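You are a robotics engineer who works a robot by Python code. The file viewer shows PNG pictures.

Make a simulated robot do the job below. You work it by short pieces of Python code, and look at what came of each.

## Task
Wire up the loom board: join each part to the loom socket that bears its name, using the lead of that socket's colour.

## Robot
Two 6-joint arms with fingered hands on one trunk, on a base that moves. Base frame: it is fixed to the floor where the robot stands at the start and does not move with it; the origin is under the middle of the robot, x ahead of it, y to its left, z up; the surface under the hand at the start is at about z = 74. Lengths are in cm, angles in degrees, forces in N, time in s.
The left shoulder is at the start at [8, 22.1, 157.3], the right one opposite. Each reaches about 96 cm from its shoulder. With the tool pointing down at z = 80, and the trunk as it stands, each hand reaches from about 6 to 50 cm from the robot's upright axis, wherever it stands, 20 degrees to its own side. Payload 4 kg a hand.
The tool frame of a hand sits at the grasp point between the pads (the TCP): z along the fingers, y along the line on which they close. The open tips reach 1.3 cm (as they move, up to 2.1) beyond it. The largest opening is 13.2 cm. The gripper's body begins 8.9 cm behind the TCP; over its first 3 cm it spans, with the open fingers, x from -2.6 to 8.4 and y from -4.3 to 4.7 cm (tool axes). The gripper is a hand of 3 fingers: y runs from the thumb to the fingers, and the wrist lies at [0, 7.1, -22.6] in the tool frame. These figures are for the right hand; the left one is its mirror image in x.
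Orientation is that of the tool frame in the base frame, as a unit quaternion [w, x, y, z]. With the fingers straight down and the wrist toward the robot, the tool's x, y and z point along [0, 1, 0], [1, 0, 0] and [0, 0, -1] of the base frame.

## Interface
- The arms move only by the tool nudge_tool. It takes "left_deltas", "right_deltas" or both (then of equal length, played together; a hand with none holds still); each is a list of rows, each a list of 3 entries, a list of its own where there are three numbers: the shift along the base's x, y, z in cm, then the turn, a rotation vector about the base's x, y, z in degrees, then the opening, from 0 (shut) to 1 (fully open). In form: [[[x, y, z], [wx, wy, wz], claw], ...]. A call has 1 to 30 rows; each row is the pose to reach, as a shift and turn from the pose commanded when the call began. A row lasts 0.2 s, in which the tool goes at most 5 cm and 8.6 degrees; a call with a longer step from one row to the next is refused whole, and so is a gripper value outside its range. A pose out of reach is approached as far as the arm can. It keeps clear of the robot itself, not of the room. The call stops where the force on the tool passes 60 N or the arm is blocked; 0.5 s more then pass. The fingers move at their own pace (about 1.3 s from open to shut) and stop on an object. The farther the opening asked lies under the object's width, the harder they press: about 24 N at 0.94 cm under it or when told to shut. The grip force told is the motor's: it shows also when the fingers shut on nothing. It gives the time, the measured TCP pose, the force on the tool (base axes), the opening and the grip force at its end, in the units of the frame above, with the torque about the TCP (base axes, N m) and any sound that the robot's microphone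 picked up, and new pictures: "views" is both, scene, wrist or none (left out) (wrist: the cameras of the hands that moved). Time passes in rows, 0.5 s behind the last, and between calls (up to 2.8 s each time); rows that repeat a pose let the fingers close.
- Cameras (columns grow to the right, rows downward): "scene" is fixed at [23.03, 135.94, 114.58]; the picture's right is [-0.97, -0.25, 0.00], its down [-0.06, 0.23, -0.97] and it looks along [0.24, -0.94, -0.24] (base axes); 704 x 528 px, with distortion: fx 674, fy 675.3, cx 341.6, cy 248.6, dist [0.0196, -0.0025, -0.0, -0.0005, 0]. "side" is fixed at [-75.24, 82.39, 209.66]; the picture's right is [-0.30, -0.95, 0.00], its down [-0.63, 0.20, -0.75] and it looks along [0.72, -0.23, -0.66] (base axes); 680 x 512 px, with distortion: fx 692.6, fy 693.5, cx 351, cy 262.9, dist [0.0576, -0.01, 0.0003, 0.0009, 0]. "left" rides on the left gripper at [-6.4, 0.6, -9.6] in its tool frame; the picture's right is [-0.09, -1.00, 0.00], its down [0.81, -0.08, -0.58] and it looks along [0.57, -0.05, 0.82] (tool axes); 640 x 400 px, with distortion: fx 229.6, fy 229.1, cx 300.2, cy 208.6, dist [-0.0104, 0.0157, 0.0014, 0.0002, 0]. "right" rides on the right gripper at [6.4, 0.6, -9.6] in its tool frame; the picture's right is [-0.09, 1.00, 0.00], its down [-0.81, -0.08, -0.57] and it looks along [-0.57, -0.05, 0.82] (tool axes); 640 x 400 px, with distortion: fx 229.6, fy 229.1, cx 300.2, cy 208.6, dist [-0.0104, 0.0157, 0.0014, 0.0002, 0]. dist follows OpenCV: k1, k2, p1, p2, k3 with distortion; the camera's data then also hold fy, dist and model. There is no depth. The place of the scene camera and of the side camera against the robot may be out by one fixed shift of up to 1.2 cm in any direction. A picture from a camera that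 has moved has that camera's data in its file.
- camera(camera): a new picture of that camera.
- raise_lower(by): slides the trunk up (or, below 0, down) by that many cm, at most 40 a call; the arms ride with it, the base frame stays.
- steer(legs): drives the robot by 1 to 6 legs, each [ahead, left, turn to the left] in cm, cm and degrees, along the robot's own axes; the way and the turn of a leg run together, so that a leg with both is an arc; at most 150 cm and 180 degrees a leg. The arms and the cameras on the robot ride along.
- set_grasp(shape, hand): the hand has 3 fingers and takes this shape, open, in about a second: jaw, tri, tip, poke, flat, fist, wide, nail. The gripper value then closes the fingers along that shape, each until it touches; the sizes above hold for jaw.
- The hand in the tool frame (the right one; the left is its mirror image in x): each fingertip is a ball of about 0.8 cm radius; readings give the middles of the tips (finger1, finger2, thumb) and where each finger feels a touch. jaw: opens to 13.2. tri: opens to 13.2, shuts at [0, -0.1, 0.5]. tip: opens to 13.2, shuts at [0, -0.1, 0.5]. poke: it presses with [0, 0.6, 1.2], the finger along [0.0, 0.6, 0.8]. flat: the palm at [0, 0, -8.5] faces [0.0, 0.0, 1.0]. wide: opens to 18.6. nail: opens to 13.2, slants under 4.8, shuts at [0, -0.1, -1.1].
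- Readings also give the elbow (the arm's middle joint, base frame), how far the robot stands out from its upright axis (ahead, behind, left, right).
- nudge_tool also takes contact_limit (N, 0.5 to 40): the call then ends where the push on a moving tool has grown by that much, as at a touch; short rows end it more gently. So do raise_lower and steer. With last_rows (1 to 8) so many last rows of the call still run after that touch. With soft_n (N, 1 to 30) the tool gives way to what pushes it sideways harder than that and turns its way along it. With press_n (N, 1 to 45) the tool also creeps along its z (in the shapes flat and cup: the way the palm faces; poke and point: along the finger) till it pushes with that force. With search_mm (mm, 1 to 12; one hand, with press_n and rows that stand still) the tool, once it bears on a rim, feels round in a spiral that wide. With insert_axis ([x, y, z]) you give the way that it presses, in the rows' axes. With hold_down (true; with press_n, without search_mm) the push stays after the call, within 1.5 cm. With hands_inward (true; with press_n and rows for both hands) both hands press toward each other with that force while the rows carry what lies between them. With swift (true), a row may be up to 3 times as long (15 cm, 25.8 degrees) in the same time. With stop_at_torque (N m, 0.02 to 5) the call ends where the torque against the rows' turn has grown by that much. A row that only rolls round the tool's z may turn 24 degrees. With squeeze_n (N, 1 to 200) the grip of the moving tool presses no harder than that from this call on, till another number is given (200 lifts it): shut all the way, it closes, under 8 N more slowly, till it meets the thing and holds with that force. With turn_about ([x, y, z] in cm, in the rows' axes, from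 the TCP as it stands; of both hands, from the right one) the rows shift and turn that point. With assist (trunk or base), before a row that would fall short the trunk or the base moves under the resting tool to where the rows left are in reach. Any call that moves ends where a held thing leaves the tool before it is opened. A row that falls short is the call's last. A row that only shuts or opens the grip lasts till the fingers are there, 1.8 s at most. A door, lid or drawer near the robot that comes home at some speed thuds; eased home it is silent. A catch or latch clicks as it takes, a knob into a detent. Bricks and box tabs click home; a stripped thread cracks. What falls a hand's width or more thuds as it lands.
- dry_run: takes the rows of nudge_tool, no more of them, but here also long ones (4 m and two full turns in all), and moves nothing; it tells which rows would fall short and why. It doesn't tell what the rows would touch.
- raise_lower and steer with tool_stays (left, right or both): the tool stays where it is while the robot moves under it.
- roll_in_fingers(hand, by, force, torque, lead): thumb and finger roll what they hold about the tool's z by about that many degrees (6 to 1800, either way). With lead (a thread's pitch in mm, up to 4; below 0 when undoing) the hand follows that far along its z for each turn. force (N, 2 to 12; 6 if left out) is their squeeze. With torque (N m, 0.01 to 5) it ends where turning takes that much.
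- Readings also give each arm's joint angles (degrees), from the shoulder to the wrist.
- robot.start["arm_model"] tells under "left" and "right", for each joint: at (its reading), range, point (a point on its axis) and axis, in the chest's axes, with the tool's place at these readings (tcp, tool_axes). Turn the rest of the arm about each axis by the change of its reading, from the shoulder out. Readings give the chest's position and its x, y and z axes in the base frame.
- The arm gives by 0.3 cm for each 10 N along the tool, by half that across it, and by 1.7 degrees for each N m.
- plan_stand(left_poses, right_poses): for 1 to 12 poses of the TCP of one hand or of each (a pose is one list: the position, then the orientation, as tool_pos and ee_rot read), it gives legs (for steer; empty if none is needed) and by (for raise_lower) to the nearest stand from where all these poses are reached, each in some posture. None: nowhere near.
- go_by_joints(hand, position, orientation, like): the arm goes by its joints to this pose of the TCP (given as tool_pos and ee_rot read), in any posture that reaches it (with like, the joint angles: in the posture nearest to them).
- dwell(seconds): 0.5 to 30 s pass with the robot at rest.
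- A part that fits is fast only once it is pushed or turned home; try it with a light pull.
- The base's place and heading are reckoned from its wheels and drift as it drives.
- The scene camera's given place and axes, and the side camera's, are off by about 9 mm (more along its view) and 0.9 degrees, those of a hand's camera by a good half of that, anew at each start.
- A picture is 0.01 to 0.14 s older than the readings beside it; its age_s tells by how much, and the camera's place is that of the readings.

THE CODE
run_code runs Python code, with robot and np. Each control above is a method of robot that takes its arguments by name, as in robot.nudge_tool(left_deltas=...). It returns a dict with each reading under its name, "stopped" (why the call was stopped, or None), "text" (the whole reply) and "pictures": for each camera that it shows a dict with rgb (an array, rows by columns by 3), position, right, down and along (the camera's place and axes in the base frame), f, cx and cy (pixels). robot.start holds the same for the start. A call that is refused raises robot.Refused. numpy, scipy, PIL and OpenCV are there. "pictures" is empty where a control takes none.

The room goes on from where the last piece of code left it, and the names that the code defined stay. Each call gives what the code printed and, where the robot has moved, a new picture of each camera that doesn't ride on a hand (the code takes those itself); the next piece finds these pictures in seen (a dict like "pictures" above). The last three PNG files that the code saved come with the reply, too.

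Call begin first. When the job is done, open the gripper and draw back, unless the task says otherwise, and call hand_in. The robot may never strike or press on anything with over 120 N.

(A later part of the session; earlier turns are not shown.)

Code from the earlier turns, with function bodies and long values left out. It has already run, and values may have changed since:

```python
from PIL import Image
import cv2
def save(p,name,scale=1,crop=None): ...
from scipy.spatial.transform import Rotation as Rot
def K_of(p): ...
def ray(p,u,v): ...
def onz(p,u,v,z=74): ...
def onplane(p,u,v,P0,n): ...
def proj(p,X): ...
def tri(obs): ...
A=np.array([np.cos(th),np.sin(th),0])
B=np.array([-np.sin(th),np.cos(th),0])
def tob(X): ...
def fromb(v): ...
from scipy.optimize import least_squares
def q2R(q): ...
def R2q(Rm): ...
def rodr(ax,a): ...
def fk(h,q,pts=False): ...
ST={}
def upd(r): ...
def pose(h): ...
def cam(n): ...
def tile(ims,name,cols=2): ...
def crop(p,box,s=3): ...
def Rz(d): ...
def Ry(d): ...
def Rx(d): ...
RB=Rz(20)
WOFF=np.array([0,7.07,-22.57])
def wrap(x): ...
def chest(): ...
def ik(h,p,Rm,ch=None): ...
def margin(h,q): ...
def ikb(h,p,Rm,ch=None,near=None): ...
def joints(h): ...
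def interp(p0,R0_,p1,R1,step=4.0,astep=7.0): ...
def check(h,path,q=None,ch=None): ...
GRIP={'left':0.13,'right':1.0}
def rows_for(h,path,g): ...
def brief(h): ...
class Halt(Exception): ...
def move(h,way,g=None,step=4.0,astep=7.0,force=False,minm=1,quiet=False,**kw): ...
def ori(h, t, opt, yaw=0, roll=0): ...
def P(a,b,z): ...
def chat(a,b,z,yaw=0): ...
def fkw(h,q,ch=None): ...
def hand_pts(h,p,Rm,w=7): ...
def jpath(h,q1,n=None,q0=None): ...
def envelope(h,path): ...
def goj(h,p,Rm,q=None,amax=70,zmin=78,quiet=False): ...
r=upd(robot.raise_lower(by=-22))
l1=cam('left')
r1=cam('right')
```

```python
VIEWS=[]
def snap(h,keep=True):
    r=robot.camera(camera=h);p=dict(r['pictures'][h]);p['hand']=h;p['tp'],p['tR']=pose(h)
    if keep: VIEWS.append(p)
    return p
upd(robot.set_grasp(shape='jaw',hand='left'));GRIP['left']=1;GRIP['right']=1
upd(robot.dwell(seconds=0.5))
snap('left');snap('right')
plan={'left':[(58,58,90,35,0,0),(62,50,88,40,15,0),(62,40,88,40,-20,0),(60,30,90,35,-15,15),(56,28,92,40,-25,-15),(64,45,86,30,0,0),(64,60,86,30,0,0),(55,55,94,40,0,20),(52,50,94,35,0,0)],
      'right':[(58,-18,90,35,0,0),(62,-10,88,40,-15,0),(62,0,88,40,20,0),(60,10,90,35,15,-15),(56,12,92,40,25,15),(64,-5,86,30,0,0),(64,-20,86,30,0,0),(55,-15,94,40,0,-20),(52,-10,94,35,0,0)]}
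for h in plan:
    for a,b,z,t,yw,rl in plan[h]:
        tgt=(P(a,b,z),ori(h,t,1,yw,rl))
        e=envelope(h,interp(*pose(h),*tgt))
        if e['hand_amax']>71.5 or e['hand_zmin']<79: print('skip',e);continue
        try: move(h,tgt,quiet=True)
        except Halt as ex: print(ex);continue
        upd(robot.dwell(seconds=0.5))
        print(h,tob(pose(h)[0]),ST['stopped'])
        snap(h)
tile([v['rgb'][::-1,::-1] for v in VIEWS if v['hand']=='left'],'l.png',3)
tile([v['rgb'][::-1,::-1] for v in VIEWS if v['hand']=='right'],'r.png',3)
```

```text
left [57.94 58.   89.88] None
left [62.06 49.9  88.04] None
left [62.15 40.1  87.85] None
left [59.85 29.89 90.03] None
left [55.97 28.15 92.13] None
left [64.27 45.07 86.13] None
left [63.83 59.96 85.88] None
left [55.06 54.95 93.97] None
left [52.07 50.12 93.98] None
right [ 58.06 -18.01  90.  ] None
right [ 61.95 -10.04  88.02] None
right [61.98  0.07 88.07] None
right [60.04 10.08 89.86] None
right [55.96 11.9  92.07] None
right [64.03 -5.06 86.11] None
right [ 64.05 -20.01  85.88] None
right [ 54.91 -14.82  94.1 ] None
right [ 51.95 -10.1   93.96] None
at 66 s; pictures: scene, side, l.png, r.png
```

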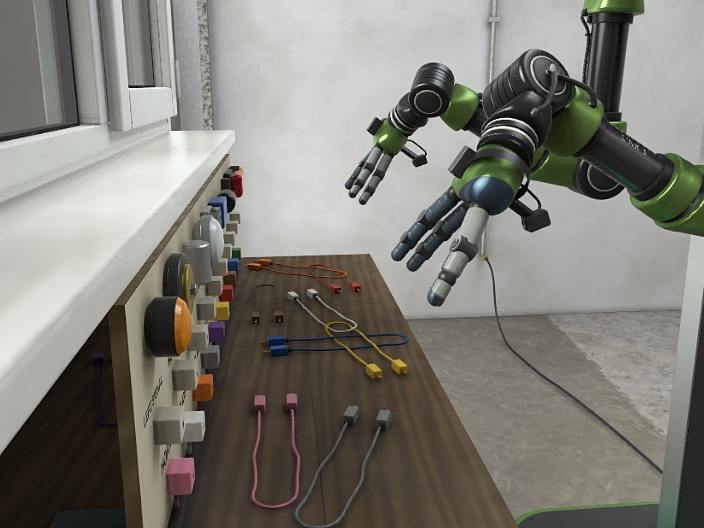

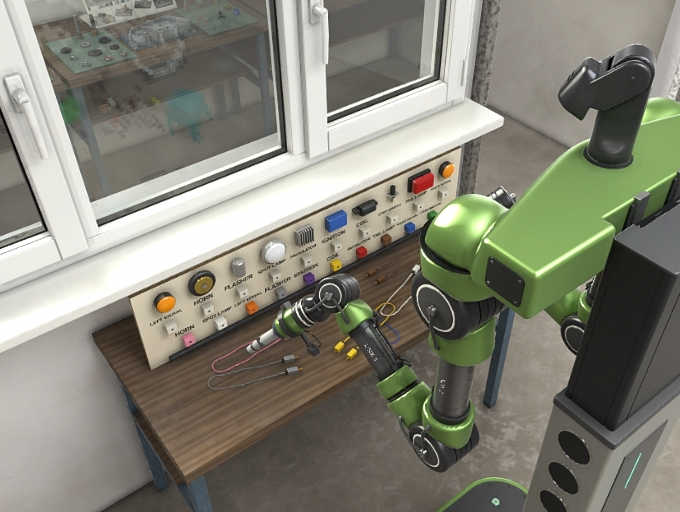

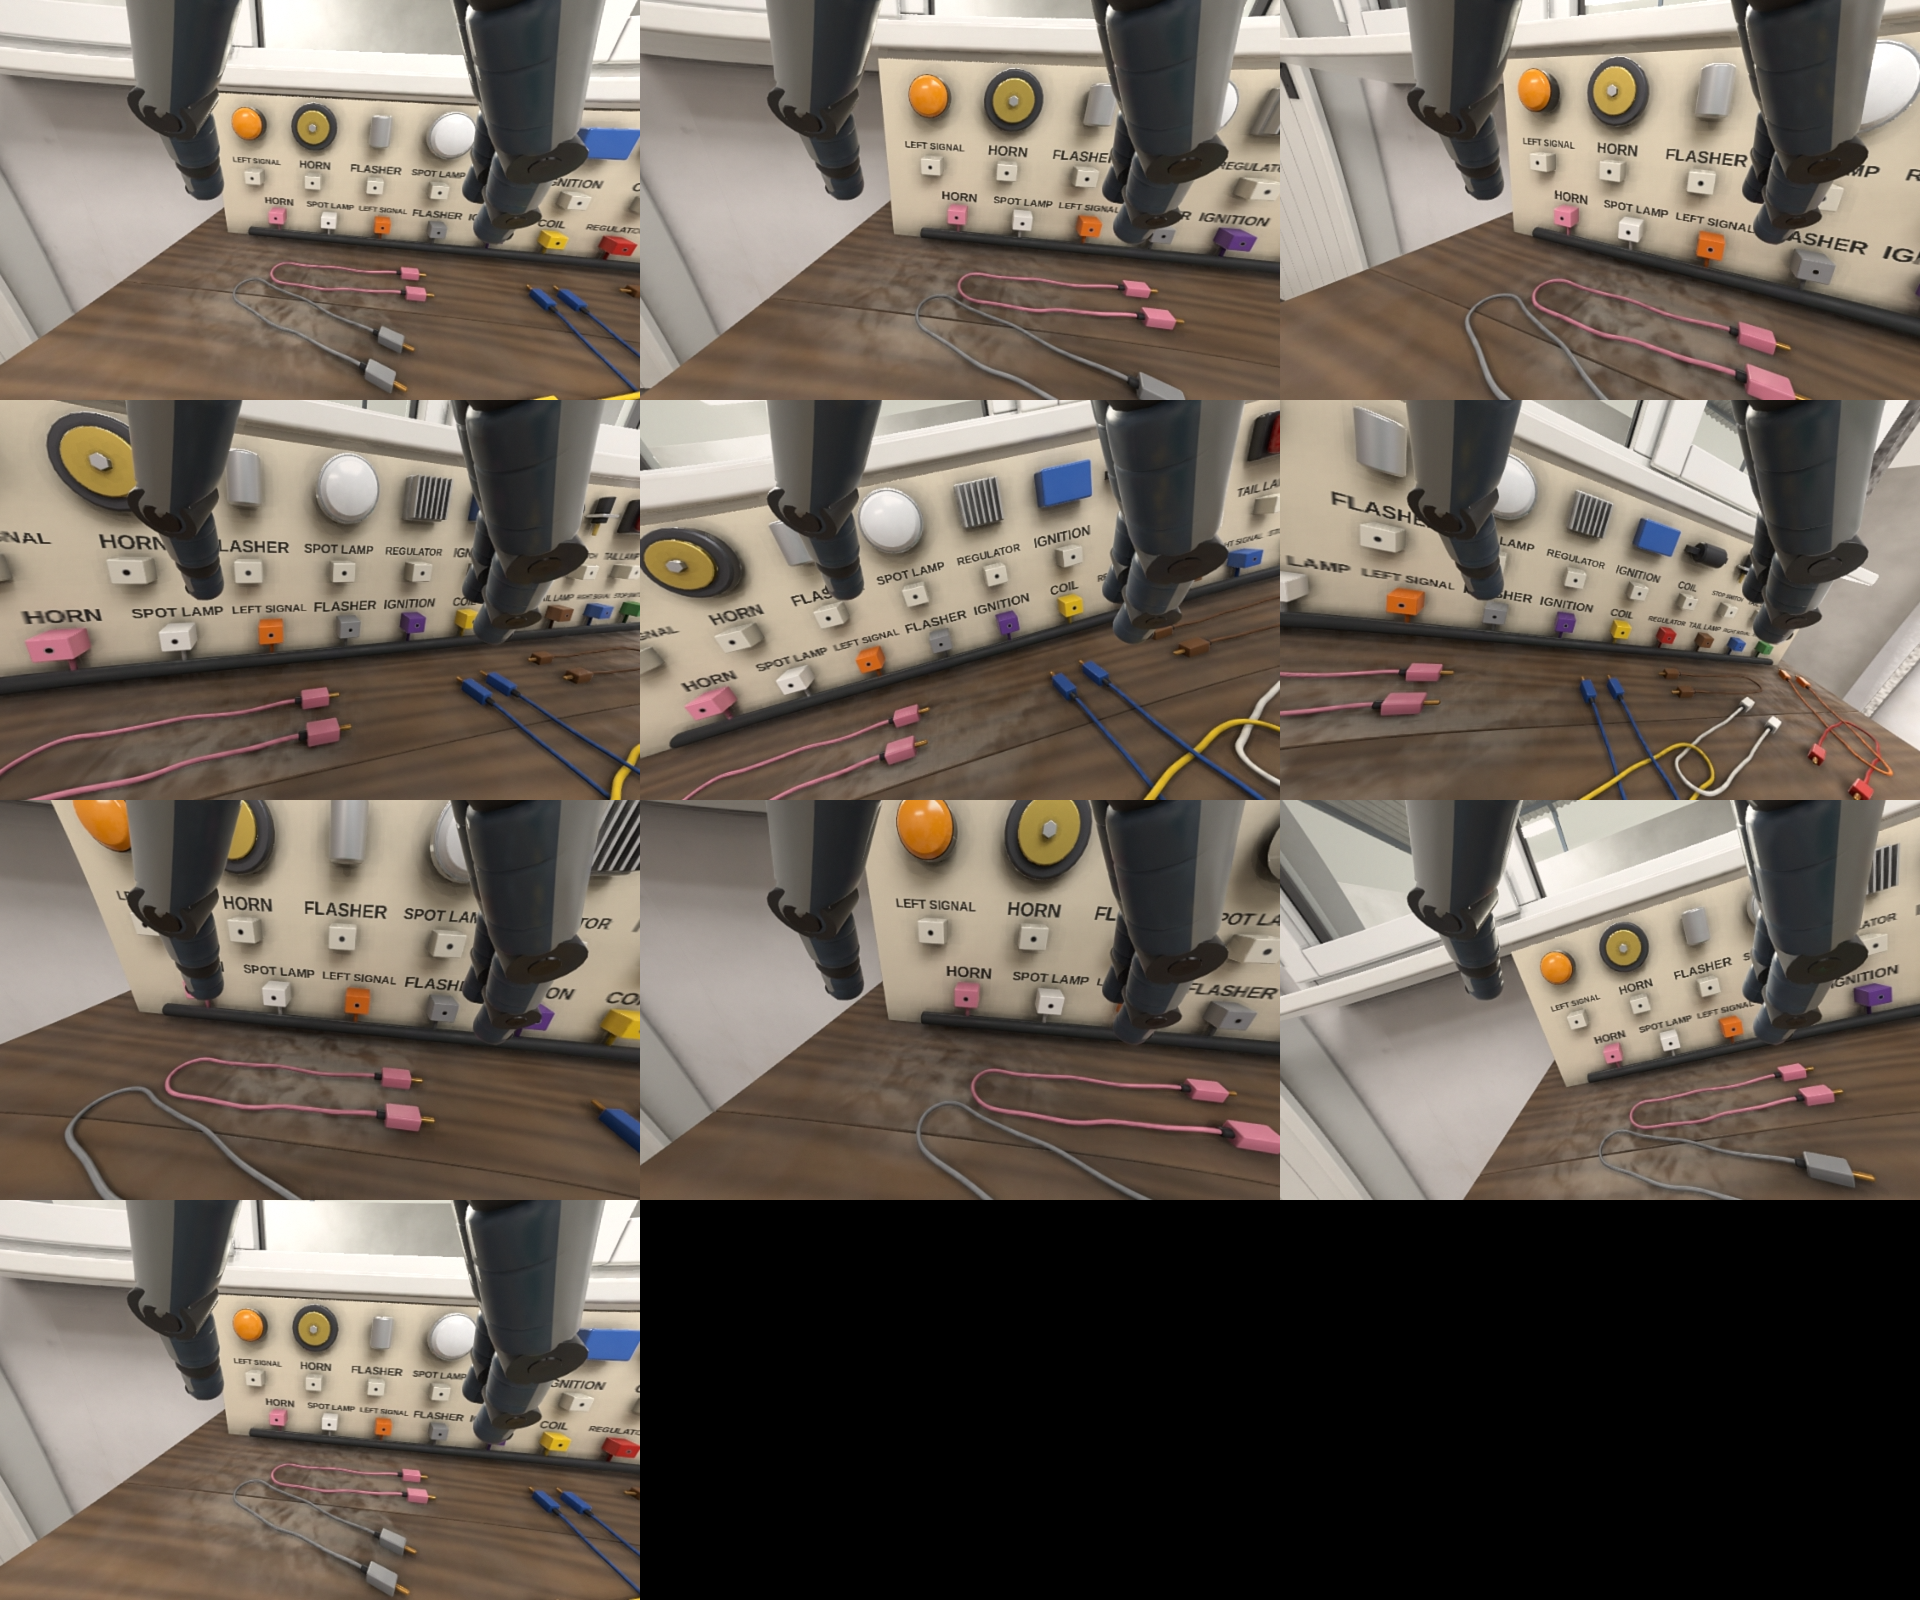

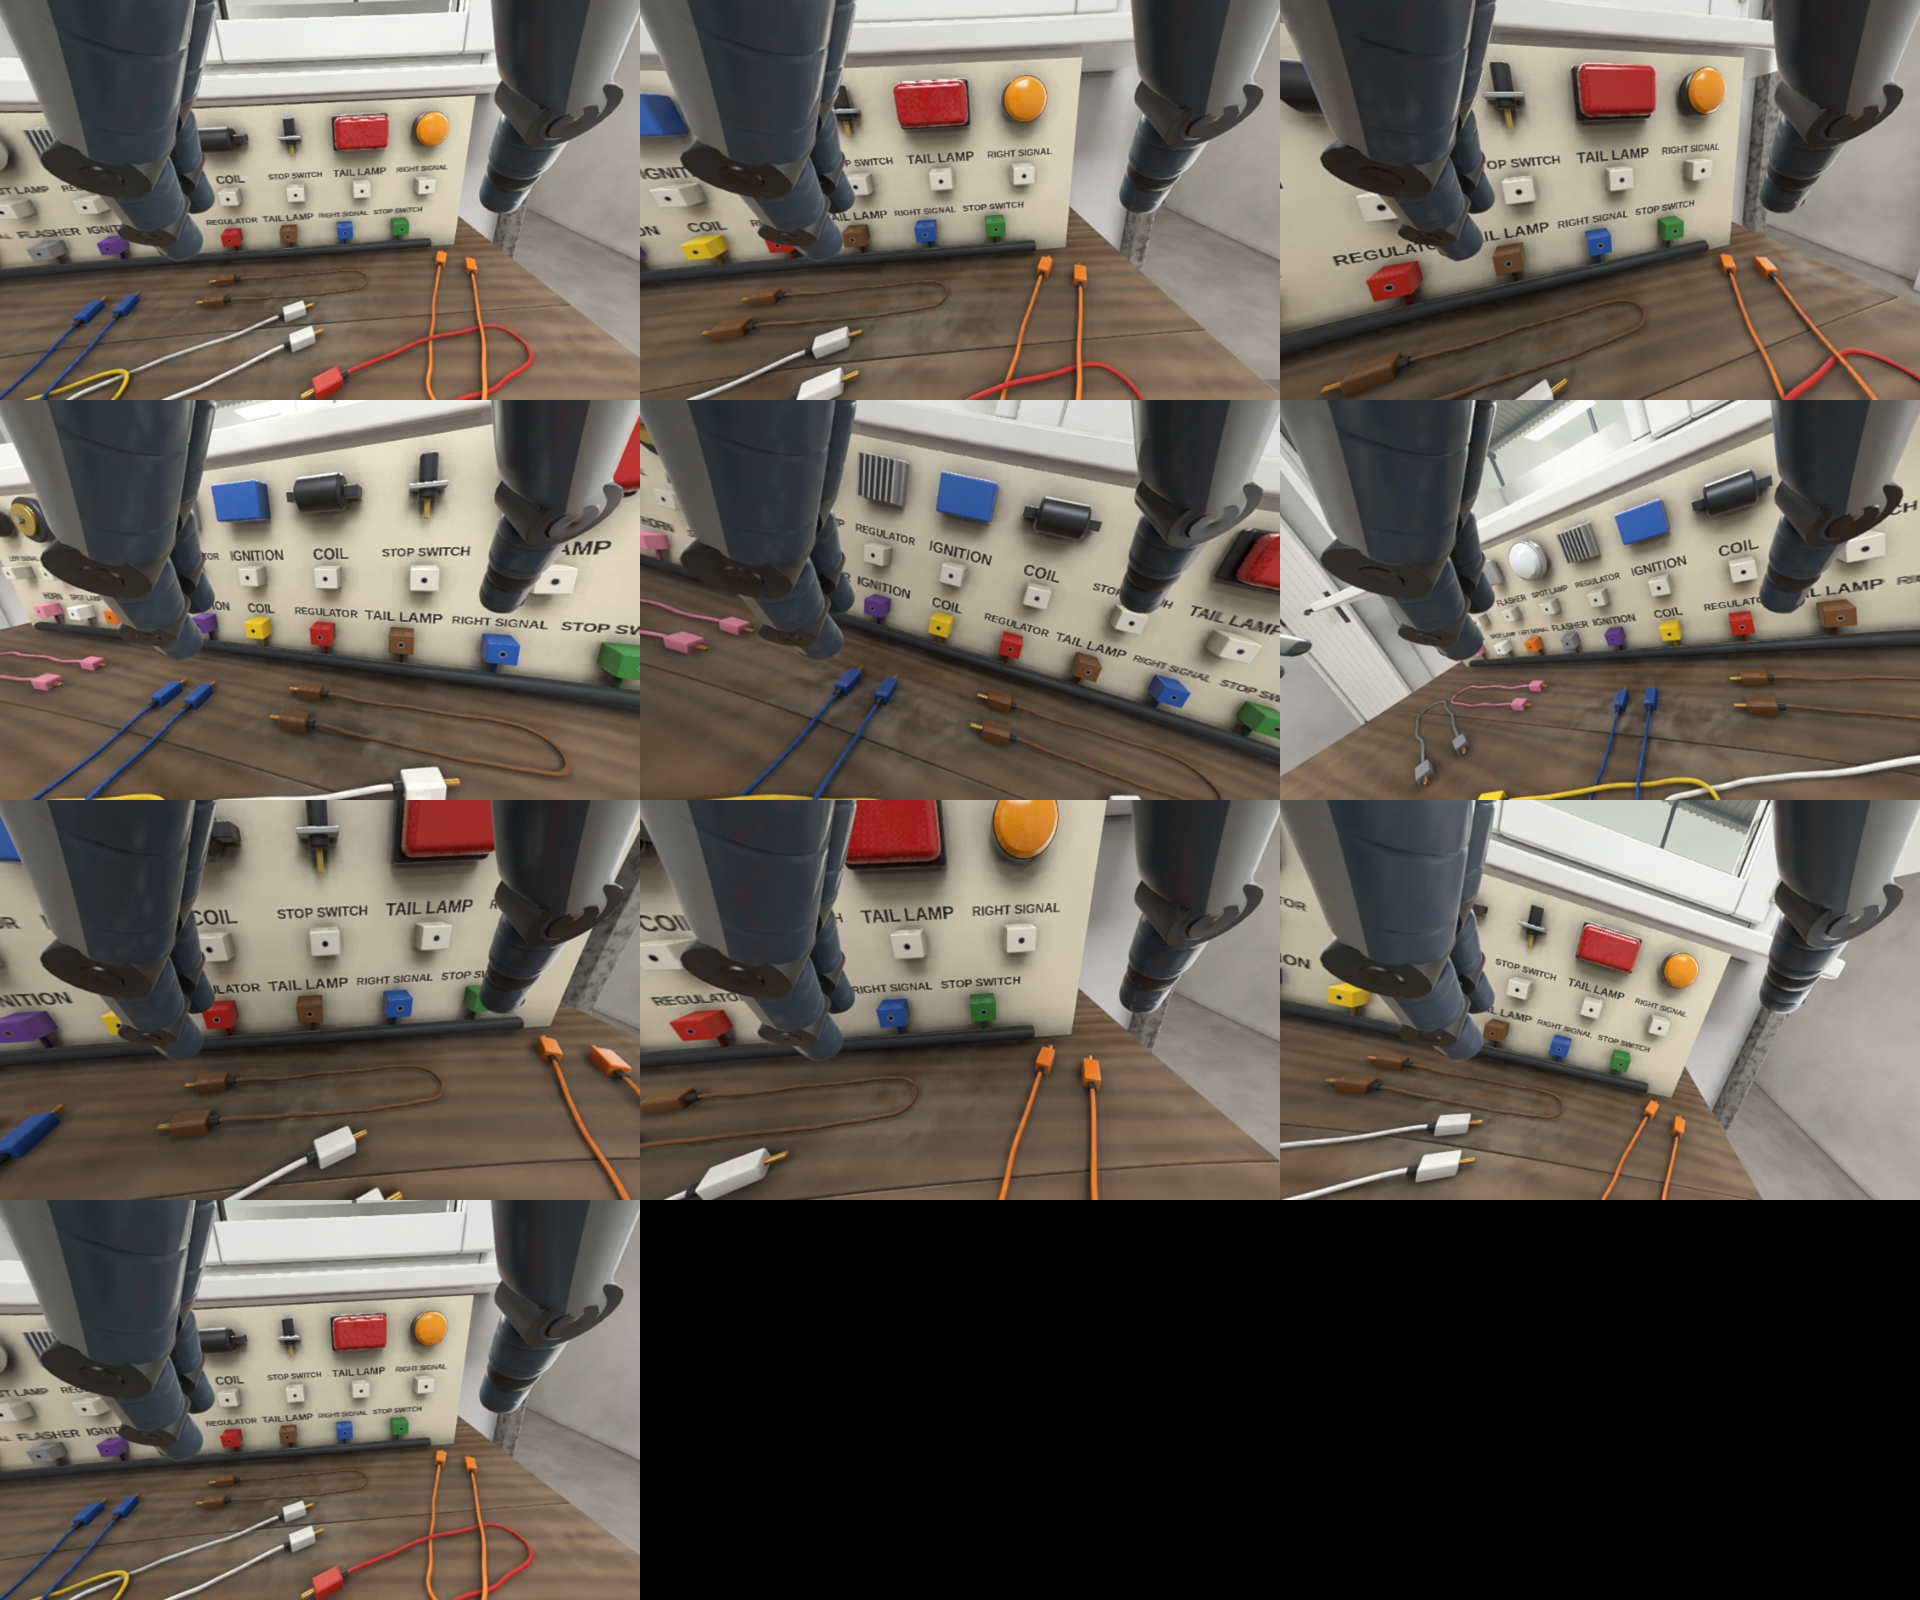

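```python
from scipy import ndimage as ndi
g0=[(l1,'L1',729,362),(l1,'L2',624,353),(l1,'L3',515,344),(l1,'L5',287,324),(l1,'L6',162,313),(l1,'L7',29,299),(l1,'U2',655,433),(l1,'U3',531,423),(l1,'U6',121,392),
(r1,'L10',478,341),(r1,'L9',590,333),(r1,'L8',704,326),(r1,'L7',820,318),(r1,'L5',1066,300),(r1,'L4',1202,291),(r1,'U10',426,425),(r1,'U9',556,417),(r1,'U8',689,409),(r1,'U7',824,401),(r1,'U5',1112,384)]
for p,n,u,v in g0: print(n,tob(onplane(p,u/2-.25,v/2-.25,P(76.2,0,0),A)))
print(tob(tri([(l1,29/2,299/2),(r1,410,159)])[0]),tob(tri([(l1,287/2,162),(r1,533,150)])[0]))
for v in VIEWS[:6]+VIEWS[-3:]:
    Rc=np.stack([v['right'],v['down'],v['along']],1)
    print(v['hand'],v['tR'].T@(v['position']-v['tp']),np.degrees(Rot.from_matrix(v['tR'].T@Rc).as_rotvec()))
```

```text
L1 [76.2  62.29 79.6 ]
L2 [76.2  53.09 79.55]
L3 [76.2  43.75 79.51]
L5 [76.2  24.83 79.31]
L6 [76.2  15.02 79.23]
L7 [76.2   5.38 79.  ]
U2 [76.2  55.85 86.62]
U3 [76.2  45.83 86.52]
U6 [76.2  14.71 86.32]
L10 [ 76.2  -21.95  77.37]
L9 [ 76.2  -11.94  77.51]
L8 [76.2  -2.05 77.74]
L7 [76.2   7.76 77.87]
L5 [76.2  27.33 78.09]
L4 [76.2  36.77 78.39]
U10 [ 76.2  -26.07  84.99]
U9 [ 76.2  -15.08  85.13]
U8 [76.2  -4.21 85.28]
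U7 [76.2   6.48 85.42]
U5 [76.2  27.68 85.69]
[74.74  6.96 79.31] [74.83 25.67 79.52]
left [-6.28  0.49 -9.7 ] [-26.41  29.14 -91.89]
right [ 6.58  0.58 -9.77] [-26.55 -29.22  92.12]
left [-6.24  0.67 -9.6 ] [-26.49  29.11 -92.07]
left [-6.24  0.5  -9.54] [-26.42  29.1  -92.11]
left [-6.27  0.55 -9.84] [-26.39  29.04 -92.01]
left [-6.44  0.54 -9.63] [-26.53  29.13 -92.17]
right [ 6.53  0.56 -9.85] [-26.52 -29.25  92.02]
right [ 6.37  0.55 -9.75] [-26.51 -29.12  92.18]
right [ 6.43  0.65 -9.67] [-26.45 -29.13  92.05]
at 66 s; pictures: none, as the robot has not moved
```

```python
NAMES=[f'L{i}' for i in range(1,11)]+[f'U{i}' for i in range(1,11)]
HOLE={f'L{i+1}':P(74.8,61.7-9.1*i,79.5) for i in range(10)}
HOLE.update({f'U{i+1}':P(74.8,65.5-10.0*i,86.5) for i in range(10)})
CAL={'left':np.zeros(6),'right':np.zeros(6),'scene':np.zeros(6),'side':np.zeros(6)}
def corr(p,c=None,extra=None):
    c=CAL[p['hand']] if c is None else c
    if extra is not None: c=c+extra
    Rc=np.stack([p['right'],p['down'],p['along']],1);u,_,vt=np.linalg.svd(Rc);Rc=u@vt
    q=dict(p);q['position']=np.array(p['position'])+Rc@c[:3];R2=Rc@Rot.from_rotvec(np.radians(c[3:])).as_matrix()
    q['right'],q['down'],q['along']=R2[:,0],R2[:,1],R2[:,2];return q
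def find_hole(p,X,rad):
    uv=proj(p,X)[0];d=(X-p['position'])@p['along']
    if d<3 or not(10<uv[0]<630 and 10<uv[1]<390): return None
    dv=X-p['position'];dv/=np.linalg.norm(dv)
    if dv@A<0.55: return None
    r=0.22*p['f']/d
    g=p['rgb'].astype(float).max(2)
    x0,y0=int(round(uv[0])),int(round(uv[1]));m=int(rad+4*r+4)
    if x0-m<0 or y0-m<0 or x0+m>=640 or y0+m>=400: return None
    w=g[y0-m:y0+m+1,x0-m:x0+m+1]
    wz=cv2.resize(w,None,fx=4,fy=4,interpolation=cv2.INTER_CUBIC)
    s=max(r*0.65,0.8)*4
    f1=ndi.gaussian_filter(wz,s);f2=ndi.gaussian_filter(wz,s*2)
    dog=(f2-f1)/(f2+10)
    yy,xx=np.mgrid[:wz.shape[0],:wz.shape[1]];U=(xx+.5)/4-.5+x0-m;V=(yy+.5)/4-.5+y0-m
    ok=np.hypot(U-uv[0],V-uv[1])<=rad
    k=np.argmax(np.where(ok,dog,-9));iy,ix=np.unravel_index(k,dog.shape)
    if np.hypot(U[iy,ix]-uv[0],V[iy,ix]-uv[1])>rad-0.4: return None
    # ring test
    an=np.linspace(0,2*np.pi,12,endpoint=False);rr=(r*1.7+1)*4
    ring=ndi.map_coordinates(wz,[iy+rr*np.sin(an),ix+rr*np.cos(an)],order=1,mode='nearest')
    c0=f1[iy,ix]
    if ring.min()<c0+8 or dog[iy,ix]<0.06 or np.median(ring)<70: return None
    dx=0.5*(dog[iy,ix-1]-dog[iy,ix+1])/(dog[iy,ix-1]-2*dog[iy,ix]+dog[iy,ix+1]);dy=0.5*(dog[iy-1,ix]-dog[iy+1,ix])/(dog[iy-1,ix]-2*dog[iy,ix]+dog[iy+1,ix])
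    return U[iy,ix]+dx/4,V[iy,ix]+dy/4
def detect(views,radcm):
    O=[]
    for i,v in enumerate(views):
        pc=corr(v)
        for n in NAMES:
            d=(HOLE[n]-pc['position'])@pc['along']
            f=find_hole(pc,HOLE[n],max(2.5,radcm*230/max(d,5)))
            if f: O.append((i,n,*f))
    return O
def ba(views,O,sp=0.06,sr=0.08):
    nv=len(views);x0=np.concatenate([CAL['left'],CAL['right'],np.concatenate([HOLE[n] for n in NAMES]),np.zeros(6*nv)])
    by=[[o for o in O if o[0]==i] for i in range(nv)]
    def res(x):
        H=x[12:72].reshape(20,3);E=x[72:].reshape(nv,6);out=[]
        for i,v in enumerate(views):
            if not by[i]: continue
            pc=corr(v,x[:6] if v['hand']=='left' else x[6:12],E[i])
            out.append(((proj(pc,H[[NAMES.index(o[1]) for o in by[i]]])-np.array([o[2:] for o in by[i]]))/0.25).ravel())
        out.append((E/np.array([sp]*3+[sr]*3)).ravel());out.append(x[:12]/1.0);out.append((x[12:72]-x0[12:72])/5)
        return np.concatenate(out)
    s=least_squares(res,x0,loss='soft_l1',f_scale=2,max_nfev=30)
    x=s.x;CAL['left']=x[:6];CAL['right']=x[6:12]
    for k,n in enumerate(NAMES): HOLE[n]=x[12+3*k:15+3*k]
    rr=s.fun[:2*len(O)].reshape(-1,2)*0.25
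    print('n',len(O),'median px',np.median(np.linalg.norm(rr,axis=1)),'max',np.abs(rr).max(),CAL['left'],CAL['right'])
    return x[72:].reshape(nv,6)
O=detect(VIEWS,1.0);E=ba(VIEWS,O)
O=detect(VIEWS,0.4);E=ba(VIEWS,O)
print(E.std(0))
for n in NAMES: print(n,tob(HOLE[n]),sum(o[1]==n for o in O))
```

```text
n 138 median px 0.055196806606613386 max 0.13669955783620935 [ 0.04 -0.42 -0.37  0.16  0.46 -0.06] [ 0.47 -0.01  1.03 -0.57  0.47 -0.53]
n 166 median px 0.054185069347893994 max 0.15821869029082336 [ 0.06 -0.4  -0.36  0.17  0.47 -0.07] [ 0.45  0.03  1.04 -0.53  0.5  -0.53]
[0.04 0.04 0.06 0.03 0.04 0.04]
L1 [75.4  62.39 79.15] 8
L2 [75.31 53.19 79.16] 9
L3 [75.23 44.   79.17] 10
L4 [75.12 34.81 79.19] 12
L5 [75.03 25.61 79.2 ] 9
L6 [74.94 16.41 79.2 ] 9
L7 [74.85  7.2  79.21] 10
L8 [74.75 -2.   79.21] 10
L9 [ 74.68 -11.2   79.21] 9
L10 [ 74.8 -20.2  79.5] 0
U1 [75.44 66.   86.14] 6
U2 [75.33 56.   86.16] 9
U3 [75.23 46.01 86.17] 10
U4 [75.12 36.02 86.18] 6
U5 [75.02 26.03 86.2 ] 8
U6 [74.92 16.02 86.21] 8
U7 [74.82  6.02 86.21] 8
U8 [74.72 -3.99 86.22] 10
U9 [ 74.63 -14.    86.22] 9
U10 [ 74.53 -24.    86.22] 6
at 66 s; pictures: none, as the robot has not moved
```

```python
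HB={f'L{i+1}':np.array([75,21+41.4-9.2*i,79.2]) for i in range(10)}
HB.update({f'U{i+1}':np.array([75,21+45-10.0*i,86.2]) for i in range(10)})
ORG=np.zeros(3)
def setframe(yaw,org):
    global A,B,RB,ORG,YAW
    YAW=yaw;RB=Rz(yaw);A=RB[:,0].copy();B=RB[:,1].copy();ORG=np.array(org,float)
    for n in NAMES: HOLE[n]=P(*HB[n])
def P(a,b,z): return ORG+RB@np.array([a,b,z],float)
def tob(X): return (np.array(X,float)-ORG)@RB
def vb(v): return np.array(v,float)@RB
def brief(h):
    p,Rm=pose(h)
    print(h,'t',ST['t'],'pos',tob(p),'F',vb(ST.get(h+'_force')),'w',ST[h+'_width'],'gf',ST[h+'_gripper_force'],'q',ST[h+'_joint angles'],'stopped',ST['stopped'])
ns=[n for n in NAMES if n!='L10']
s=least_squares(lambda x:np.concatenate([x[1:]+Rz(x[0])@HB[n]-HOLE[n] for n in ns]),[20,0,0,0])
print(s.x,np.abs(s.fun).max());setframe(s.x[0],s.x[1:])
CV=[corr(v,extra=E[i]) for i,v in enumerate(VIEWS)]
from PIL import ImageDraw
def zoom(p,X,half=30,s=8,flip=False,grid=True):
    u,v=proj(p,X)[0];x0,y0=int(u)-half,int(v)-half
    im=Image.fromarray(p['rgb']).crop((x0,y0,x0+2*half,y0+2*half)).resize((2*half*s,2*half*s),Image.BICUBIC)
    d=ImageDraw.Draw(im)
    if grid:
        st=10 if half<=50 else 20
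        for x in range((x0//st+1)*st,x0+2*half,st): d.line([((x-x0+.5)*s,0),((x-x0+.5)*s,8)],fill='yellow');d.text(((x-x0+.5)*s+2,8),str(x),fill='yellow')
        for y in range((y0//st+1)*st,y0+2*half,st): d.line([(0,(y-y0+.5)*s),(8,(y-y0+.5)*s)],fill='yellow');d.text((10,(y-y0+.5)*s-4),str(y),fill='yellow')
    im.info['o']=(x0,y0,s);return im
Xp=fromb([66.6,40.5,74.8])
Xp=np.array([48.73,60.81,74.8])
tile([zoom(CV[i],Xp,35,7) for i in (0,2,4,5,6,7)],'a.png',3)
tile([zoom(CV[i],HOLE['L3'],35,7) for i in (0,3,4,5,6,7)],'b.png',3)
print(tob(Xp))
```

```text
[19.42 -0.47  0.64 -0.01] 0.0489617346860598
[66.41 40.38 74.81]
at 66 s; pictures: a.png, b.png
```

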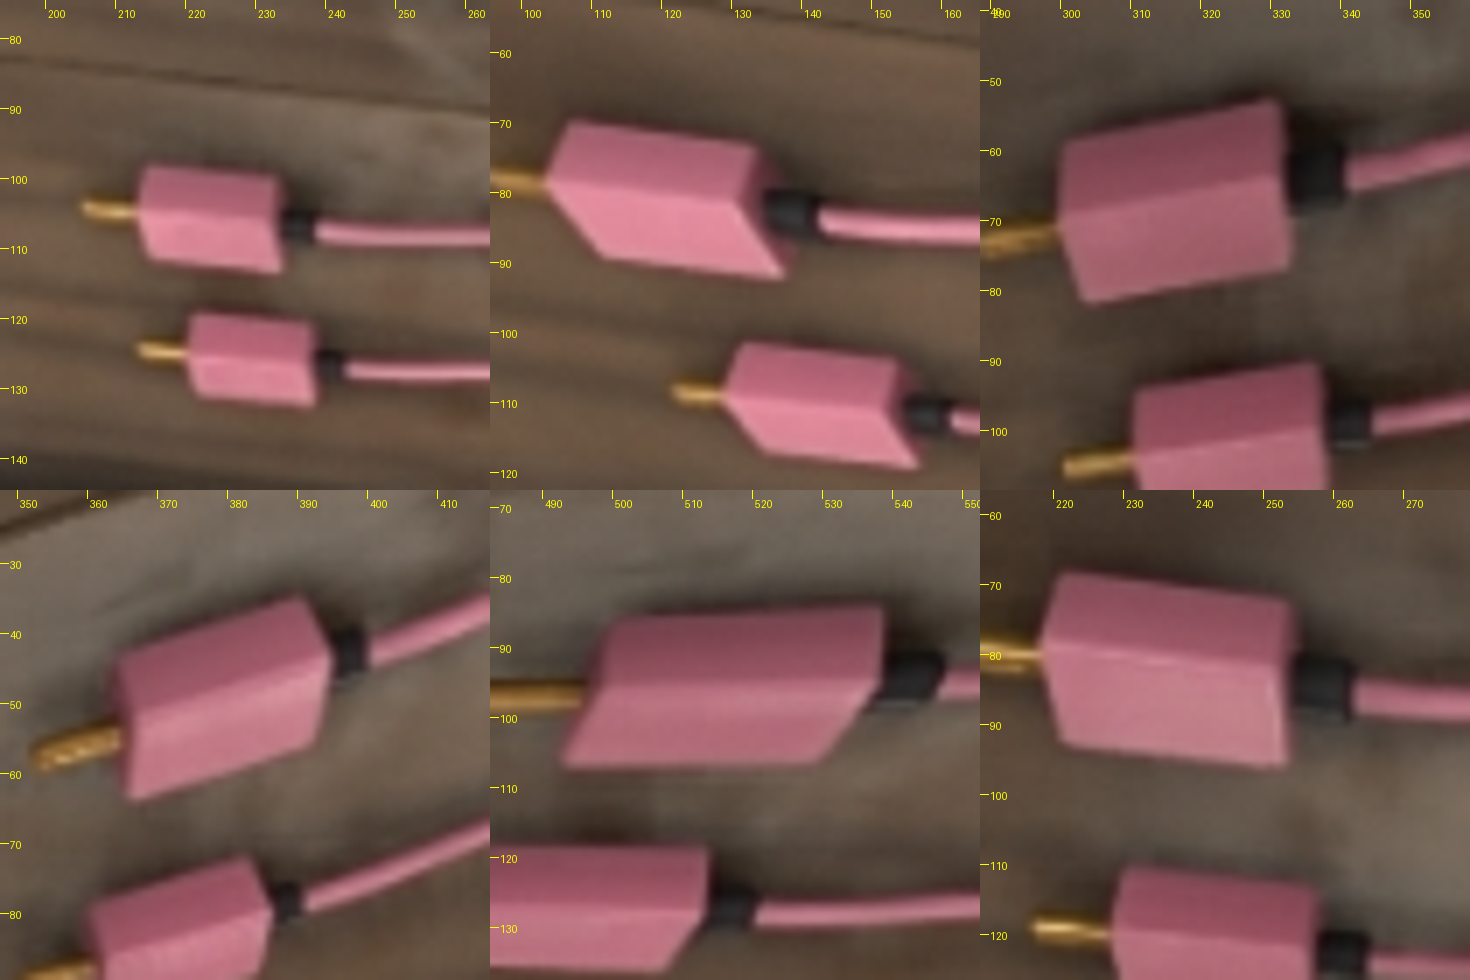

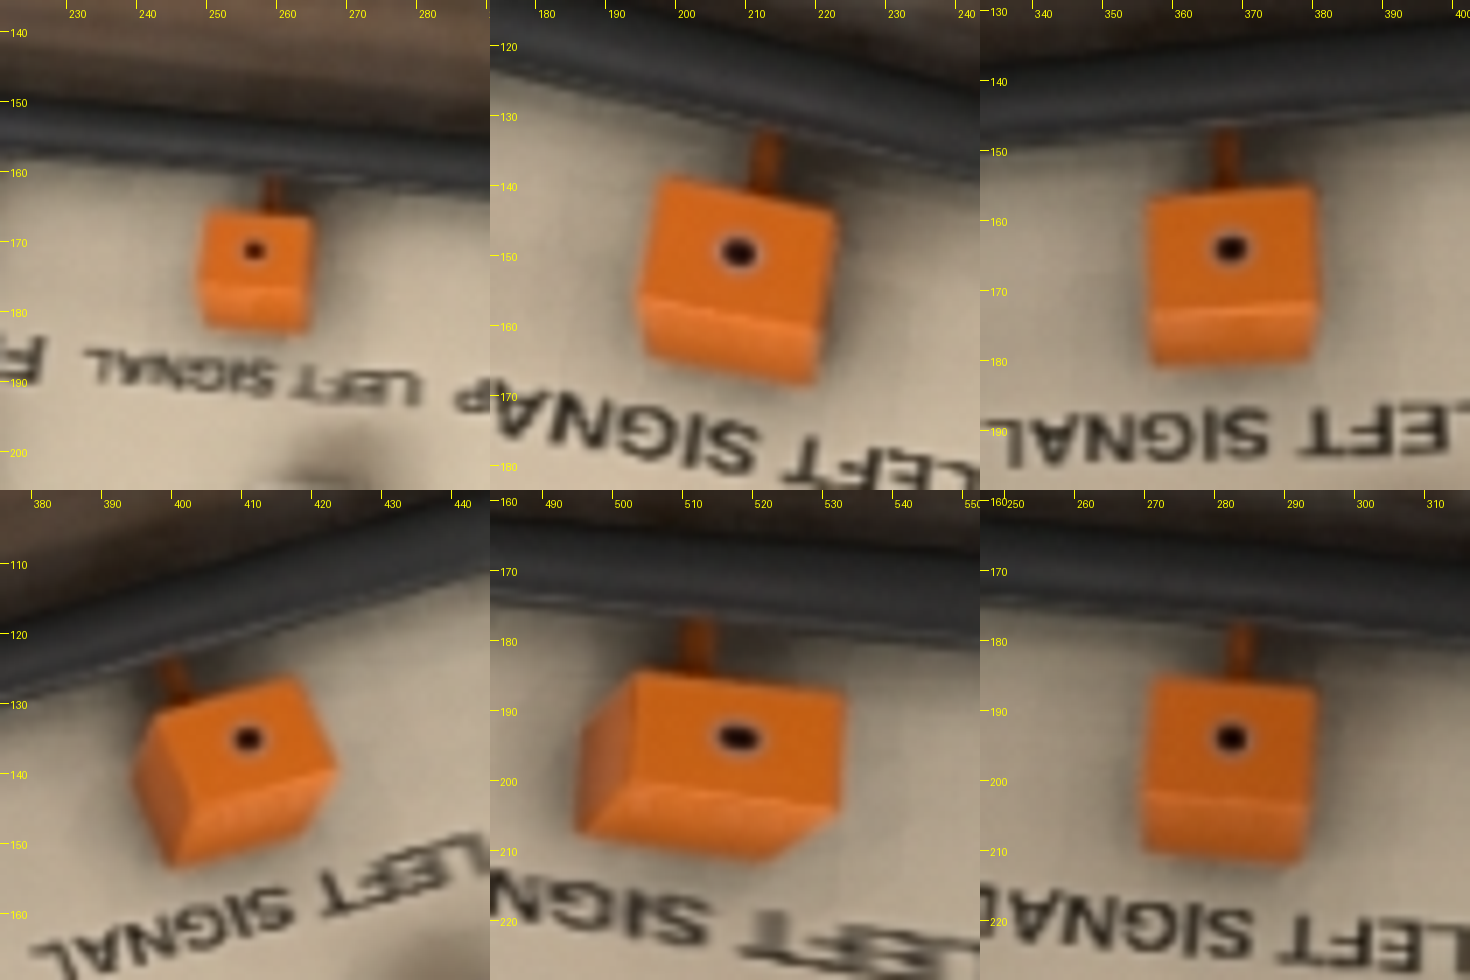

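```python
def t2i(p,X,half,s,k,cols,x,y):
    u,v=proj(p,X)[0];x0,y0=int(u)-half,int(v)-half;W=2*half*s
    return (p,x0+(x-(k%cols)*W)/s-.5,y0+(y-(k//cols)*W)/s-.5)
vi=(0,2,4,5,6,7)
C={'BNF':[(146,165),(569,120),(1063,142),(117,660),(613,619),(1061,571)],'BNR':[(279,178),(755,146),(1279,98),(303,596),(885,604),(1292,601)],
'TNF':[(137,211),(546,181),(1058,218),(132,728),(597,692),(1041,640)],'TNR':[(279,225),(735,205),(1286,177),(333,660),(884,682),(1285,670)],
'TFF':[(151,259),(604,257),(1086,303),(131,802),(562,767),(1062,743)],'TFR':[(283,273),(787,280),(1292,266),(314,743),(818,763),(1287,768)],
'tip':[(82,207),None,None,(32,757),None,None],'boot':[(316,231),(820,217),(1347,172),(369,655),(941,678),(1352,692)]}
for n,l in C.items():
    X,e=tri([t2i(CV[vi[k]],Xp,35,7,k,3,*xy) for k,xy in enumerate(l) if xy]);print(n,tob(X),e)
vi=(0,3,4,5,6,7)
C={'FBR':[(205,209),(660,174),(1146,200),(154,713),(637,669),(1152,677)],'FBL':[(316,217),(838,212),(1315,185),(297,675),(847,692),(1317,689)],
'FTR':[(198,283),(636,294),(1148,310),(195,812),(632,783),(1141,791)],'BTR':[(203,325),(647,353),(1152,367),(172,869),(575,833),(1143,853)]}
for n,l in C.items():
    X,e=tri([t2i(CV[vi[k]],HOLE['L3'],35,7,k,3,*xy) for k,xy in enumerate(l) if xy]);print(n,tob(X),e)
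# rectified view of the board and the bench
def rect(p,fn,xr,yr,res=0.05):
    xs=np.arange(xr[0],xr[1],res*np.sign(xr[1]-xr[0]));ys=np.arange(yr[0],yr[1],res*np.sign(yr[1]-yr[0]))
    X,Y=np.meshgrid(xs,ys);W=fn(X.ravel(),Y.ravel())@RB.T+ORG
    D=W-p['position'];z=D@p['along'];x=D@p['right']/z;y=D@p['down']/z
    k1,k2,p1,p2,k3=p['dist'];r2=x*x+y*y;f=1+k1*r2+k2*r2*r2
    u=p['f']*(x*f+2*p1*x*y+p2*(r2+2*x*x))+p['cx'];v=p['fy']*(y*f+p1*(r2+2*y*y)+2*p2*x*y)+p['cy']
    u[(z<=0.5)|(r2>4)]=-99
    return cv2.remap(p['rgb'],u.reshape(X.shape).astype('f4'),v.reshape(X.shape).astype('f4'),cv2.INTER_CUBIC)
def top(p,ar,br,z=75.4,res=0.05,step=2):
    im=Image.fromarray(rect(p,lambda b,a:np.stack([a,b,a*0+z],1),(br[1],br[0]),(ar[1],ar[0]),res));d=ImageDraw.Draw(im)
    for b in range(int(np.ceil(br[0]/step))*step,int(br[1])+1,step):
        x=(br[1]-b)/res;d.line([(x,0),(x,8)],fill='yellow');d.text((x+2,8),str(b),fill='yellow')
    for a in range(int(np.ceil(ar[0]/step))*step,int(ar[1])+1,step):
        y=(ar[1]-a)/res;d.line([(0,y),(8,y)],fill='yellow');d.text((10,y-4),str(a),fill='yellow')
    return im
```

```text
BNF [65.12 38.59 74.1 ] [0.01, 0.03, 0.03, 0.05, 0.02, 0.03]
BNR [65.12 41.08 74.08] [0.01, 0.03, 0.02, 0.01, 0.01, 0.02]
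TNF [65.25 38.54 75.11] [0.02, 0.02, 0.03, 0.07, 0.04, 0.06]
TNR [65.17 41.16 75.18] [0.08, 0.08, 0.04, 0.05, 0.04, 0.03]
TFF [66.35 38.59 75.25] [0.02, 0.02, 0.01, 0.01, 0.03, 0.02]
TFR [66.36 41.11 75.22] [0.01, 0.02, 0.02, 0.02, 0.03, 0.02]
tip [65.68 37.34 74.73] [0.02, 0.02]
boot [65.64 41.82 74.74] [0.03, 0.03, 0.01, 0.04, 0.02, 0.01]
FBR [75.06 42.69 78.15] [0.02, 0.02, 0.04, 0.02, 0.02, 0.04]
FBL [75.18 45.3  78.05] [0.06, 0.02, 0.02, 0.02, 0.0, 0.03]
FTR [75.1  42.73 80.16] [0.05, 0.03, 0.05, 0.07, 0.03, 0.01]
BTR [76.99 42.72 80.29] [0.03, 0.06, 0.01, 0.03, 0.03, 0.04]
at 66 s; pictures: none, as the robot has not moved
```

```python
def big(p,name,s=2.5,box=None,flip=False):
    box=box or (0,0,p['rgb'].shape[1],p['rgb'].shape[0])
    im=Image.fromarray(p['rgb']).crop(box);im=im.resize((int(im.width*s),int(im.height*s)),Image.BICUBIC);d=ImageDraw.Draw(im)
    st=50 if s<4 else 20
    for x in range((box[0]//st+1)*st,box[2],st): d.line([((x-box[0]+.5)*s,0),((x-box[0]+.5)*s,8)],fill='yellow');d.text(((x-box[0]+.5)*s+2,8),str(x),fill='yellow')
    for y in range((box[1]//st+1)*st,box[3],st): d.line([(0,(y-box[1]+.5)*s),(8,(y-box[1]+.5)*s)],fill='yellow');d.text((10,(y-box[1]+.5)*s-4),str(y),fill='yellow')
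    if name: im.save(name)
    return im
upd(robot.set_grasp(shape='jaw',hand='right'))
tgt=(P(58,-42,90),ori('right',40,1,15))
print(check('right',interp(*pose('right'),*tgt)))
move('right',tgt);ra=corr(snap('right',False))
tgt=(P(62,-46,90),ori('right',40,1,-30))
print(check('right',interp(*pose('right'),*tgt)))
move('right',(P(58,-42,90),ori('right',40,1,-35)));rb=corr(snap('right',False))
move('left',(P(56,82,90),ori('left',40,1,35)));la=corr(snap('left',False))
big(ra,'a.png',2);big(rb,'b.png',2);big(la,'c.png',2)
```

```text
(np.float64(21.2), np.float64(7.3), array([  46.97,   18.28,    0.  ,   88.34,    8.76,  -53.12, -137.77]))
right t 69.9 pos [ 58.16 -41.99  89.91] F [ 0.64  0.31 -0.9 ] w 13.17 gf 0.0 q [47.5, 18.2, 0.0, 88.7, 9.3, -53.7, -138.3] stopped None
(np.float64(44.1), np.float64(10.4), array([ 33.78,  24.83,   0.  ,  78.31, -41.76, -67.72, -74.17]))
right t 72.0 pos [ 58.01 -41.95  89.93] F [ 0.03 -0.22  0.2 ] w 13.17 gf 0.1 q [31.5, 16.9, 0.0, 90.6, -44.2, -75.7, -72.0] stopped None
left t 74.4 pos [55.98 82.02 89.98] F [-0.19 -0.25 -0.5 ] w 13.15 gf 0.2 q [33.1, 17.1, 0.0, 90.5, -42.7, -73.9, -74.2] stopped None
at 74 s; pictures: scene, side, a.png, b.png, c.png
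```

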